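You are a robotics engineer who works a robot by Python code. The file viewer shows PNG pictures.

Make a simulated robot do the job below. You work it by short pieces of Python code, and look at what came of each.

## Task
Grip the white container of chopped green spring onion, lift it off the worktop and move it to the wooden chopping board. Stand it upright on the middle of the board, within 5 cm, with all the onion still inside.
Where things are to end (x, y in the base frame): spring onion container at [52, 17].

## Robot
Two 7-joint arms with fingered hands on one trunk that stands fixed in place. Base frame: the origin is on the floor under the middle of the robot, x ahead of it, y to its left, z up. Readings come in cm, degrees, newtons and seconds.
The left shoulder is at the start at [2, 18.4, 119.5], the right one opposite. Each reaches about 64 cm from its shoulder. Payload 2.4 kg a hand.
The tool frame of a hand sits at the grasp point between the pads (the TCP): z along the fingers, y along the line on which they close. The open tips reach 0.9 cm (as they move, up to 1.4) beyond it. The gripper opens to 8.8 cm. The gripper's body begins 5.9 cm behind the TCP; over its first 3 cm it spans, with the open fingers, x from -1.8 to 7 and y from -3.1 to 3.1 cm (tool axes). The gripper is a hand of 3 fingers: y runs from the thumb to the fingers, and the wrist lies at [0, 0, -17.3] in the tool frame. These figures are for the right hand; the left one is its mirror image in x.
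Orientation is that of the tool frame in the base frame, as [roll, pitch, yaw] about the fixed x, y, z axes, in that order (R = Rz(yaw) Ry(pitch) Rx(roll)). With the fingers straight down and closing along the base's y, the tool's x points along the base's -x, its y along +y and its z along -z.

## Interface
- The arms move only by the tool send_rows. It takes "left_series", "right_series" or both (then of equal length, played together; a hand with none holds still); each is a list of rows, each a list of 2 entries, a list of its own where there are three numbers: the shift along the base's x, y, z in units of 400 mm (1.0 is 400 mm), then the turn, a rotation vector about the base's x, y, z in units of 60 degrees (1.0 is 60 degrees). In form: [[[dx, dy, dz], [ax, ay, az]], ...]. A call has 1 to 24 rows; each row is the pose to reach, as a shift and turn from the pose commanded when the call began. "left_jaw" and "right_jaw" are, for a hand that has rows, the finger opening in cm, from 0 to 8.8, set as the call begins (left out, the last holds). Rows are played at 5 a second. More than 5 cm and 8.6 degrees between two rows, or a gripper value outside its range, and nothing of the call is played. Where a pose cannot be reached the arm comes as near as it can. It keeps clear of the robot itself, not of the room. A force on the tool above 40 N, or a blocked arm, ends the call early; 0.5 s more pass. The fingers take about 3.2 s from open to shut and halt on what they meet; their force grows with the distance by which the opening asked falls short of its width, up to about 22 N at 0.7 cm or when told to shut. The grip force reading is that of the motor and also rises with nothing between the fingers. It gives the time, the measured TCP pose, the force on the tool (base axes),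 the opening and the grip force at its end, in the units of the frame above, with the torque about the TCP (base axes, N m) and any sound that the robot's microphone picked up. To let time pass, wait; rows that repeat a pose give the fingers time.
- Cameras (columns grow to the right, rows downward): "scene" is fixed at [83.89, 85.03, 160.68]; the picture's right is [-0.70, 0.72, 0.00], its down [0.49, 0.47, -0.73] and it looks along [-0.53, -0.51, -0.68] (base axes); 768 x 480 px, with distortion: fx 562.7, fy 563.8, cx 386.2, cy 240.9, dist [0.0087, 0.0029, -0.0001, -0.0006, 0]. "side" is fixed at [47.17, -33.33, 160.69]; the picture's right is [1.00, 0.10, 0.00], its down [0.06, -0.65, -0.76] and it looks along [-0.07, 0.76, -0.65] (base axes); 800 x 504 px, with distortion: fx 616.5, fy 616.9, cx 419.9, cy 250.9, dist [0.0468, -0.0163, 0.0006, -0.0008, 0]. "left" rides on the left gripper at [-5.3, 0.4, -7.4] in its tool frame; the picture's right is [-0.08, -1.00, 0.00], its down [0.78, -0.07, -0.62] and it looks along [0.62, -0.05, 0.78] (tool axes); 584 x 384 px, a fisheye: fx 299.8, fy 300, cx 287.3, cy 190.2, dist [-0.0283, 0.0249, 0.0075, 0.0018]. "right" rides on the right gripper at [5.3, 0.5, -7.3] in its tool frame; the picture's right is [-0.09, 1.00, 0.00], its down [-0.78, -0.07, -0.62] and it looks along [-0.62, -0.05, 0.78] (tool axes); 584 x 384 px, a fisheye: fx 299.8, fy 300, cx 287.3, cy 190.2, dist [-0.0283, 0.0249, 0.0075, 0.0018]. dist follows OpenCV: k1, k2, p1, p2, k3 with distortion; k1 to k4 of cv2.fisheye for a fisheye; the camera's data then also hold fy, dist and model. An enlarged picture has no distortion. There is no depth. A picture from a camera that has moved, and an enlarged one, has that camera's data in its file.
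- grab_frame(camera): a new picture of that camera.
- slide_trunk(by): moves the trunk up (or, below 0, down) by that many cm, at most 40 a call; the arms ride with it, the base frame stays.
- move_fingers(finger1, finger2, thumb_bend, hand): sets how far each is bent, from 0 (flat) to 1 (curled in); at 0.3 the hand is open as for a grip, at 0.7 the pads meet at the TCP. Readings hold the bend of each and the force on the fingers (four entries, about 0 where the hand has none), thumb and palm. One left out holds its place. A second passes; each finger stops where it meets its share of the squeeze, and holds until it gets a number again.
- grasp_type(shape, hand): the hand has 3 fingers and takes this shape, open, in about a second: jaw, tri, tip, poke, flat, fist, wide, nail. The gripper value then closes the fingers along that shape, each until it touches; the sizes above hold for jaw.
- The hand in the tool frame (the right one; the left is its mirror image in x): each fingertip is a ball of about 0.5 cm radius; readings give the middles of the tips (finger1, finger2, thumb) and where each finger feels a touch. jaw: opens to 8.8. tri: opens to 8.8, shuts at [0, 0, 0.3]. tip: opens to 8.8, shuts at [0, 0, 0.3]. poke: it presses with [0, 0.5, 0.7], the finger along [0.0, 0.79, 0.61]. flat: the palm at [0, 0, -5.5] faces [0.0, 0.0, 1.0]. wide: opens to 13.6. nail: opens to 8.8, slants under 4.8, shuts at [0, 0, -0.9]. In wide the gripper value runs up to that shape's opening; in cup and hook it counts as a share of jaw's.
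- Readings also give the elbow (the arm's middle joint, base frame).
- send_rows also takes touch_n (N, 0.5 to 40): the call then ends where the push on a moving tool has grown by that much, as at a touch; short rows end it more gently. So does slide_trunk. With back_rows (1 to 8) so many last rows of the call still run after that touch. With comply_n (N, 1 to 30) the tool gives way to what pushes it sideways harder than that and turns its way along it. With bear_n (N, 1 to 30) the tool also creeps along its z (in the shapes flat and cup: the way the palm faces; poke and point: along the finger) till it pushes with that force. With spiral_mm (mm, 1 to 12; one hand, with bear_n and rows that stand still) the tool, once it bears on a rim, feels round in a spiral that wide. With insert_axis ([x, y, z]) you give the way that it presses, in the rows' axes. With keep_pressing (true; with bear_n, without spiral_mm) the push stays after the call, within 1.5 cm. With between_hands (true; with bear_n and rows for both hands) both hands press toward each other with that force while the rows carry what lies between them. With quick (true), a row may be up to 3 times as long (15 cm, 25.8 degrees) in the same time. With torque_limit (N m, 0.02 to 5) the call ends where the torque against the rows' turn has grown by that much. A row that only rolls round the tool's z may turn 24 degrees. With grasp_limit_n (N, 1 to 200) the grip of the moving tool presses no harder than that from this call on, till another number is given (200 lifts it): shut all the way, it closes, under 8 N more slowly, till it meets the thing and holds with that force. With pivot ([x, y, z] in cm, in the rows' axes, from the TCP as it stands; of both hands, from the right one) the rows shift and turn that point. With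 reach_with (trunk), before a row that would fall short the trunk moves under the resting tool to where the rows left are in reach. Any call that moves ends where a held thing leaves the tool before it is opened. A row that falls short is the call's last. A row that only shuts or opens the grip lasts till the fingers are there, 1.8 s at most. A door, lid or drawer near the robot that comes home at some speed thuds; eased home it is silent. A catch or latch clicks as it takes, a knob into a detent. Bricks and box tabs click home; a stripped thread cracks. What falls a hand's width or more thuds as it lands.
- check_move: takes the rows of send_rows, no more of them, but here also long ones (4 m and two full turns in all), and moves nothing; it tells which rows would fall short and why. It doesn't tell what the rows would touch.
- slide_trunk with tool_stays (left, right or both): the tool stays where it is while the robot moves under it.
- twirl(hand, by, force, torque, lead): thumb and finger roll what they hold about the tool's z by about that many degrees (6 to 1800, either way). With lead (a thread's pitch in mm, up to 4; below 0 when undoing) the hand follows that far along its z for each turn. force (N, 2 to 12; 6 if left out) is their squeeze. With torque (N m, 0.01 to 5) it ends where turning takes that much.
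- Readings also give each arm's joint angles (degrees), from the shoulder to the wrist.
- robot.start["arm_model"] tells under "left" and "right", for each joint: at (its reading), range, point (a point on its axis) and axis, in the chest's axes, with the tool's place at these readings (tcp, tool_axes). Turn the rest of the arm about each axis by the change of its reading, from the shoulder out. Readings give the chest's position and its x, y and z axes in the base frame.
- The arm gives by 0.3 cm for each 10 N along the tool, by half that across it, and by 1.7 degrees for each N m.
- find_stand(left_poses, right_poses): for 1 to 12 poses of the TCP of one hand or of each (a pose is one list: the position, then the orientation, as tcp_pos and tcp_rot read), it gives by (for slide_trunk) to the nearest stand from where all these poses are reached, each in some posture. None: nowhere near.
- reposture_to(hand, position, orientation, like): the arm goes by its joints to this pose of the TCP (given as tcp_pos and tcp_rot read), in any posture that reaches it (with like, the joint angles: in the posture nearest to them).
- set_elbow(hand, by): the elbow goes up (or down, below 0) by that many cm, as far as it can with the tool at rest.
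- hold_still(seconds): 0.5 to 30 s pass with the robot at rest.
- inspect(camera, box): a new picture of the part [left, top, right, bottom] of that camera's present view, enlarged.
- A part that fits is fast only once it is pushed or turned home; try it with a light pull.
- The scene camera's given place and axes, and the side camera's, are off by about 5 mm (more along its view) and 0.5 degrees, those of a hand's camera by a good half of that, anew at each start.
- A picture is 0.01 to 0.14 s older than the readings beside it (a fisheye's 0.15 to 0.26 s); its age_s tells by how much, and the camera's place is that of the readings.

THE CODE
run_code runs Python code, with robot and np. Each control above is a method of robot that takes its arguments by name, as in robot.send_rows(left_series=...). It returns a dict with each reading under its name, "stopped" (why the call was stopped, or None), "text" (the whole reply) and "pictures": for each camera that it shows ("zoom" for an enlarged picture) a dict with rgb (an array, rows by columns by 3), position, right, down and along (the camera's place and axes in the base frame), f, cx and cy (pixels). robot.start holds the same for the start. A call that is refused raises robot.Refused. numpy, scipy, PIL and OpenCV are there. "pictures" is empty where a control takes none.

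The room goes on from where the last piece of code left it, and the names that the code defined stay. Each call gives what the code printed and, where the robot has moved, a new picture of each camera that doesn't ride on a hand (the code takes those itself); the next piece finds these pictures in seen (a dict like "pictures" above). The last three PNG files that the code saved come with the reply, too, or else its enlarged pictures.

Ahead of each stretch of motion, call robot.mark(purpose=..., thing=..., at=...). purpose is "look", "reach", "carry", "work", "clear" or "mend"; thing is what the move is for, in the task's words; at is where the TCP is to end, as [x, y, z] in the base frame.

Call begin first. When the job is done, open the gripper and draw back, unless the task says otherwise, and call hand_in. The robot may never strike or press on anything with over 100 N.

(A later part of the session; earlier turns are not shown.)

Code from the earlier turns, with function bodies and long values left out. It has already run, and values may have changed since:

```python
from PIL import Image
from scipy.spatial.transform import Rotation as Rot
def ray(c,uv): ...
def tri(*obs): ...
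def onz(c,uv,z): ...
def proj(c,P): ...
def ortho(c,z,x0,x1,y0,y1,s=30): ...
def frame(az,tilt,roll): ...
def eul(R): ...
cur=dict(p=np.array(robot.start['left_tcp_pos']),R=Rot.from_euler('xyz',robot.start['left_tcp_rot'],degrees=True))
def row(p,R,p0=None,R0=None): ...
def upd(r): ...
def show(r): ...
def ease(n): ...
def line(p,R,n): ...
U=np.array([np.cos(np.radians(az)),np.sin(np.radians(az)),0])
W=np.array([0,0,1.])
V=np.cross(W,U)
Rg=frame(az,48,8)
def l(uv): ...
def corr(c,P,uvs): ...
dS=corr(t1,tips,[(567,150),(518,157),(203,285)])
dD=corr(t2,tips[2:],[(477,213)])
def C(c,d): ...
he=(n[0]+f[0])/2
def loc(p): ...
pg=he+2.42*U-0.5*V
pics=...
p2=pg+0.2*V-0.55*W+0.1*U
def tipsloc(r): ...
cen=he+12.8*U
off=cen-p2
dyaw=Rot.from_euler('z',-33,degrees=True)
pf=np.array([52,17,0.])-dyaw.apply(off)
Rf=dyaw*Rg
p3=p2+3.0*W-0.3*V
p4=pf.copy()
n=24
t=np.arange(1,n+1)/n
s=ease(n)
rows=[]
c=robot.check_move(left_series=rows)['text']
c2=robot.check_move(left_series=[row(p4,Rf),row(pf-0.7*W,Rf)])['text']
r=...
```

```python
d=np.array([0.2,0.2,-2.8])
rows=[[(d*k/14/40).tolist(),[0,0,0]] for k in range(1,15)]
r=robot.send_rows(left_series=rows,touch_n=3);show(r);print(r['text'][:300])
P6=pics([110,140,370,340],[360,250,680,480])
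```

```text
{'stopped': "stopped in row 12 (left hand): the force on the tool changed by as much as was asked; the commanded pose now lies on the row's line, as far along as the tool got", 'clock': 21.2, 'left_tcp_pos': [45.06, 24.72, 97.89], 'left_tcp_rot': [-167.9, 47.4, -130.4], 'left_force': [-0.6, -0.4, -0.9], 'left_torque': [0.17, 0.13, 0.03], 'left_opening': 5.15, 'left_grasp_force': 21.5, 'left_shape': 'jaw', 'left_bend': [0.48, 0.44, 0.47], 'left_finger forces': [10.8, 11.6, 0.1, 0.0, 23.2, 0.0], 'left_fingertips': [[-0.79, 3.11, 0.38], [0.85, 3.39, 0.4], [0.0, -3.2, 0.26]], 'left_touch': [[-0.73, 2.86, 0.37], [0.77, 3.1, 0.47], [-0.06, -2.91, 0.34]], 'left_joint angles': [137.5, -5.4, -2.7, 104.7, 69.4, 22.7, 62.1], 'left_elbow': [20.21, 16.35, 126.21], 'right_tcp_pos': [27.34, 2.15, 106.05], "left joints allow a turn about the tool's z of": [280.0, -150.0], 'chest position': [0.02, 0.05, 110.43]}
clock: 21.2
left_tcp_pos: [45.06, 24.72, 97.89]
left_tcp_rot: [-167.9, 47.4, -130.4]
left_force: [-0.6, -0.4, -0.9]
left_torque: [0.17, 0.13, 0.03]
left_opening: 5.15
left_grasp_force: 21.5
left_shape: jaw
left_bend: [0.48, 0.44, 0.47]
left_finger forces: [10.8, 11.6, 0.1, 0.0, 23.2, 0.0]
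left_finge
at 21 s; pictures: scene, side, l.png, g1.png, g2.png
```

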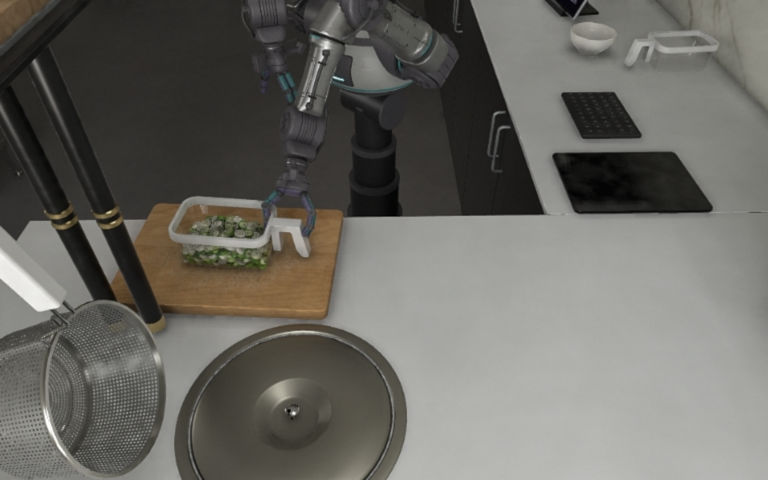

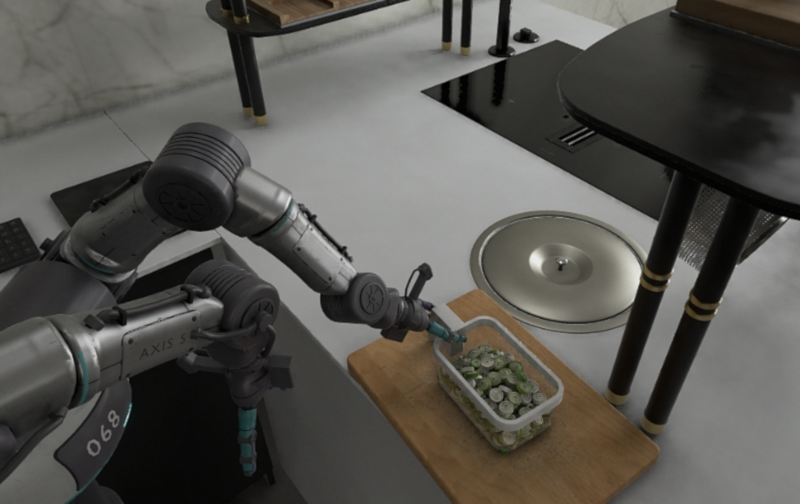

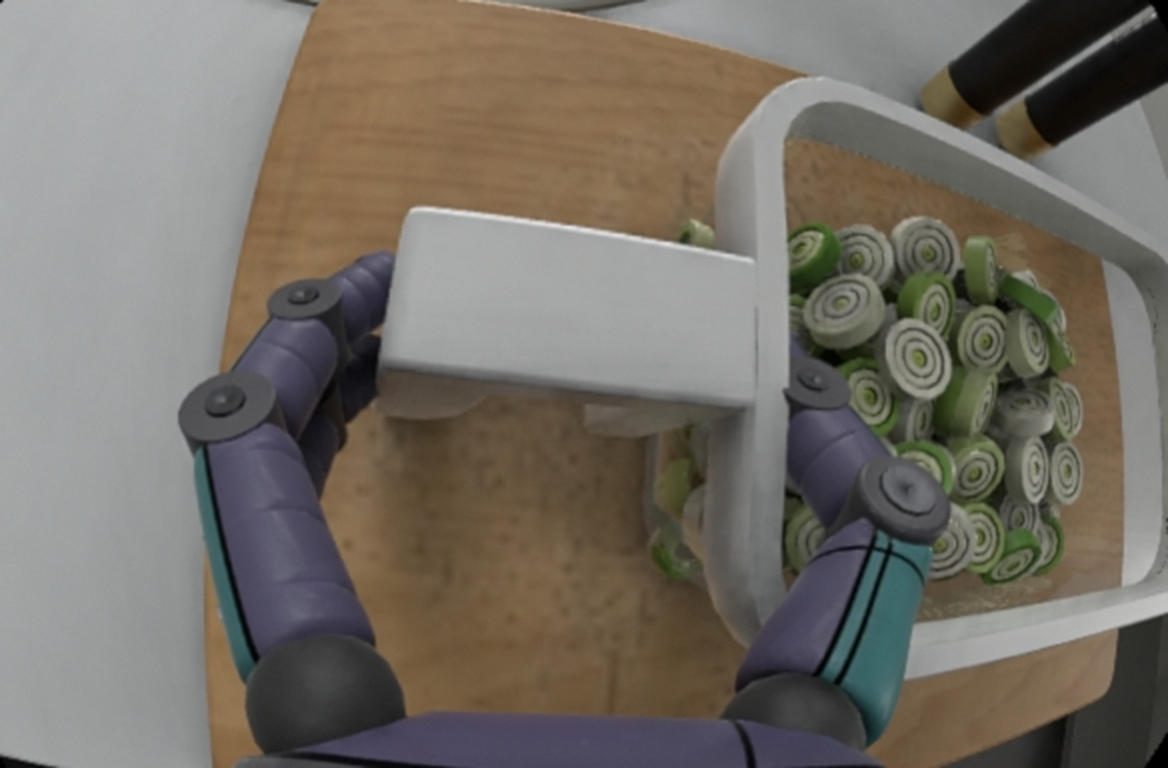

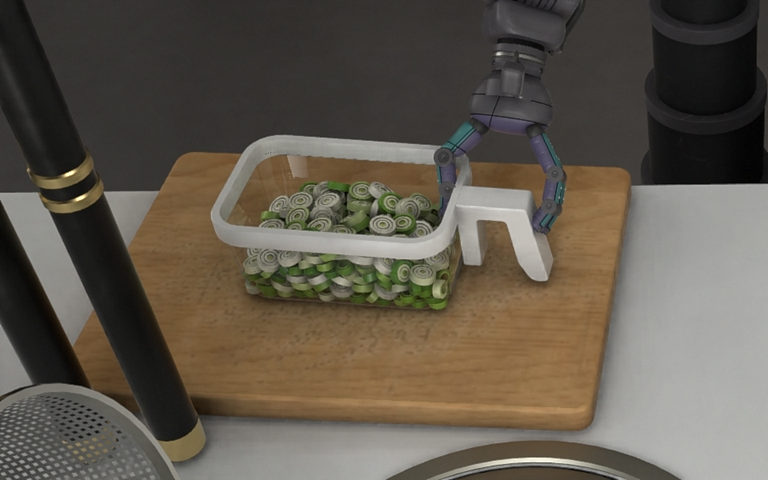

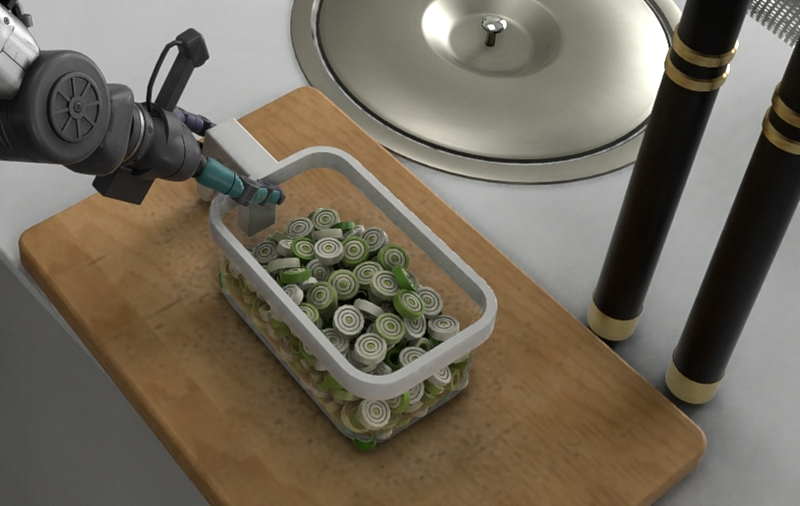

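```python
upd(r)
Vf=dyaw.apply(V);Uf=dyaw.apply(U)
back=-3*Vf-5*Uf
end=cur['p']+12*W+back
robot.mark(purpose='clear',thing='spring onion container',at=end.round(1).tolist())
rows=[[[0,0,0],[0,0,0]]]*6
for si in ease(12):
    k=max(0,(si-0.25)/0.75)**1.5
    rows.append([((12*W*si+back*k)/40).tolist(),[0,0,0]])
c=robot.check_move(left_series=rows)['text'];print(c)
if c.startswith('every row'):
    r=robot.send_rows(left_series=rows,left_jaw=8.8);print(r['text'])
    P7=pics([110,140,370,340],[360,250,680,480])
```

```text
every row is in reach
left fingertips at the last pose, as now bent (base frame): [[38.3, 29.4, 109.7], [37.3, 28.9, 108.5], [41.9, 24.3, 110.1]]
clock: 26.4
left_tcp_pos: [39.54, 26.6, 109.74]
left_tcp_rot: [-168.0, 47.4, -130.5]
left_force: [0.1, -0.6, -1.1]
left_torque: [-0.01, 0.03, 0.02]
left_opening: 8.75
left_grasp_force: 0.2
left_shape: jaw
left_bend: [0.3, 0.3, 0.3]
left_finger forces: [0.1, 0.1, 0.1, 0.0, 0.1, 0.0]
left_fingertips: [[-0.76, 4.91, 0.38], [0.85, 4.94, 0.28], [0.0, -5.06, 0.36]]
left_joint angles: [167.1, 2.6, -0.6, 116.4, 102.8, 25.9, 17.4]
left_elbow: [9.74, 19.44, 133.31]
right_tcp_pos: [27.33, 2.15, 106.06]
right_tcp_rot: [-180.0, 0.0, -179.8]
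right_force: [-0.3, -0.3, 0.4]
right_torque: [-0.01, -0.02, -0.01]
right_opening: 8.81
right_grasp_force: 0.1
right_shape: jaw
right_bend: [0.3, 0.3, 0.3]
right_finger forces: [0.1, 0.0, 0.0, 0.1, 0.0, 0.0]
right_fingertips: [[0.74, 4.82, 0.28], [-0.79, 4.95, 0.41], [0.01, -5.04, 0.32]]
right_joint angles: [147.6, -0.9, 54.2, 94.4, -27.7, -67.1, -28.9]
right_elbow: [16.35, -15.75, 130.06]
left joints allow a turn about the tool's z of: [190.0, -200.0]
trunk travel left (down, up): [-31.9, 51.1]
chest position: [0.01, 0.05, 110.43]
chest axes: [[1.0, 0.0, -0.0002], [0.0, 1.0, -0.0001], [0.0002, 0.0001, 1.0]]
at 26 s; pictures: scene, side, l.png, g1.png, g2.png
```

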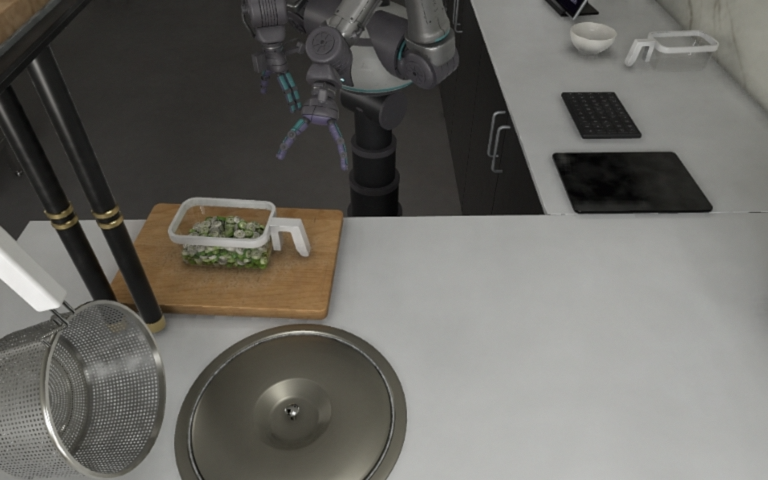

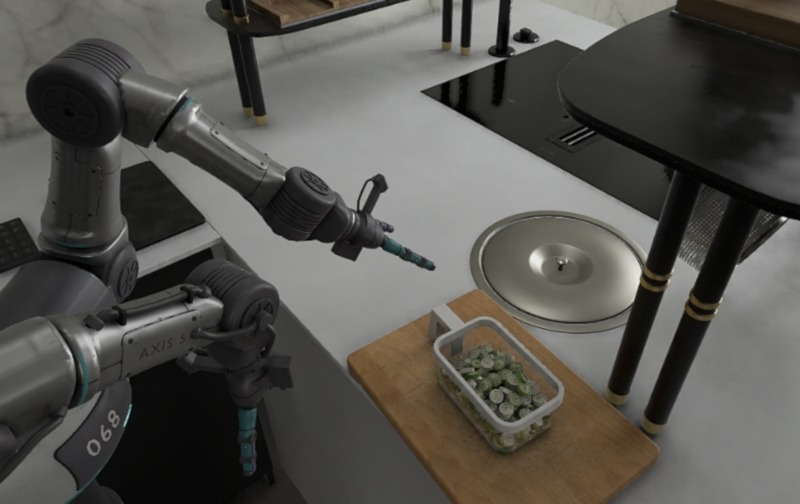

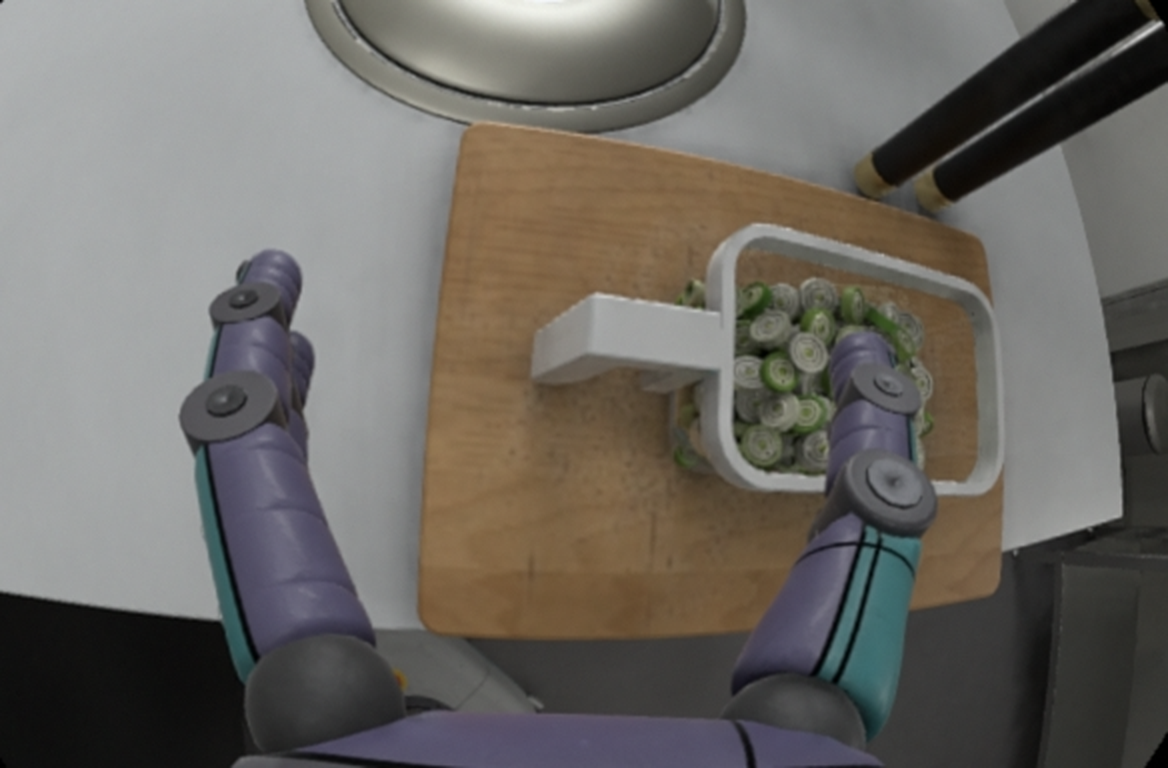

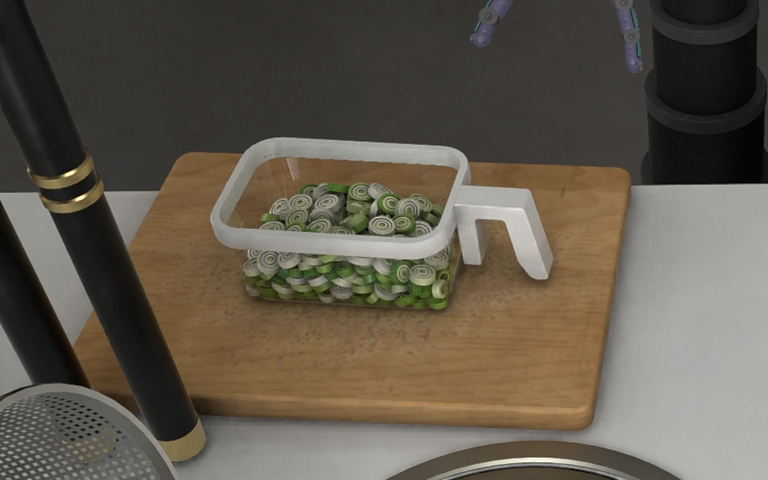

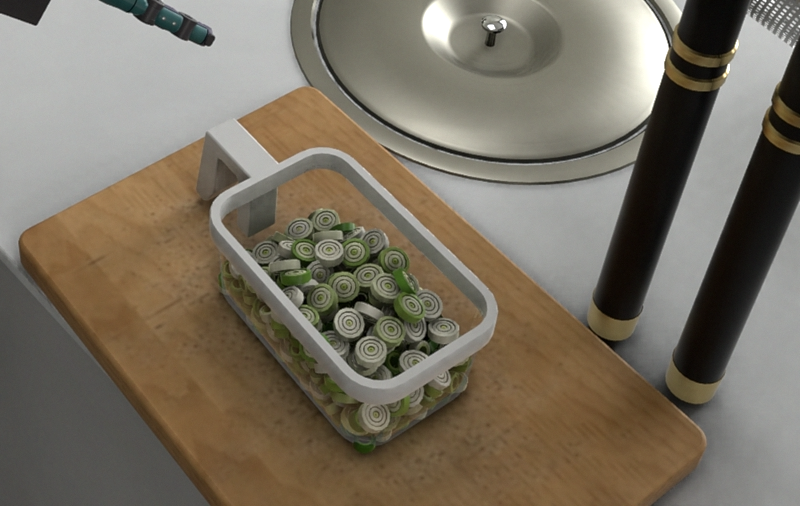

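```python
A,B=C(P7[1],dS),C(P7[2],dD)
n=tri((A,(530,189)),(B,(208,132)));f=tri((A,(524,207)),(B,(236,119)));print(n,f)
zz=(n[0][2]+f[0][2])/2
print('centre from handle',(n[0]+f[0])/2+12.8*Uf,'from rim',onz(B,(353,268),zz),onz(A,(342,187),zz))
a=robot.inspect(camera='scene',box=[280,210,640,480])['pictures']['zoom'];Image.fromarray(a['rgb']).save('g1.png')
b=robot.inspect(camera='side',box=[415,295,585,470])['pictures']['zoom'];Image.fromarray(np.clip(b['rgb']*1.5,0,255).astype(np.uint8)).save('g2.png')
```

```text
(array([43.35, 26.08, 99.65]), [0.01, 0.01]) (array([44.96, 27.33, 99.74]), [0.07, 0.07])
centre from handle [52.46793502 16.97180364 99.695     ] from rim [52.36 16.28 99.7 ] [52.25 16.69 99.7 ]
at 26 s; pictures: g1.png, g2.png
```

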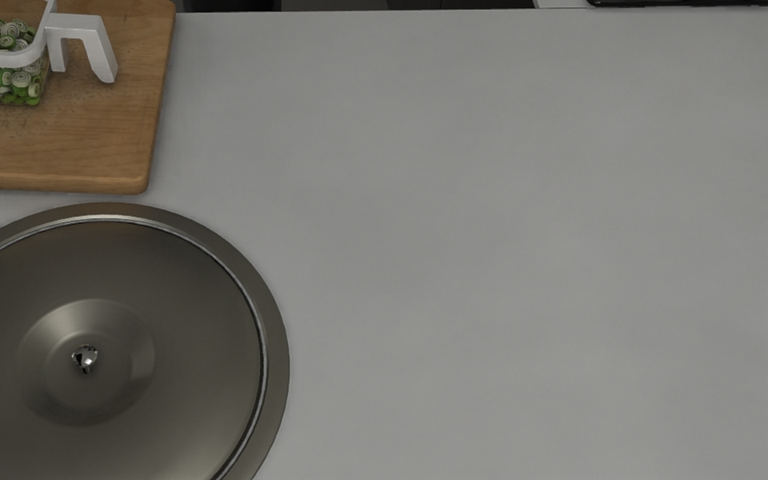

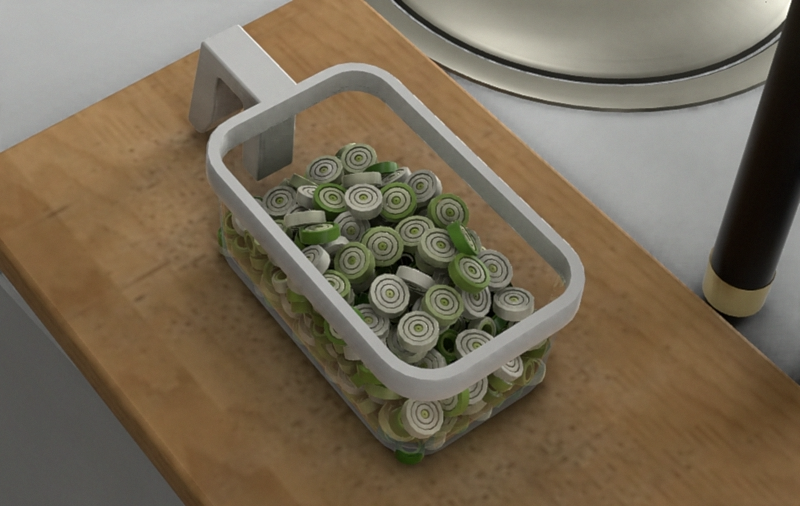

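Request:
hand_in()

```text
Handed in.
```

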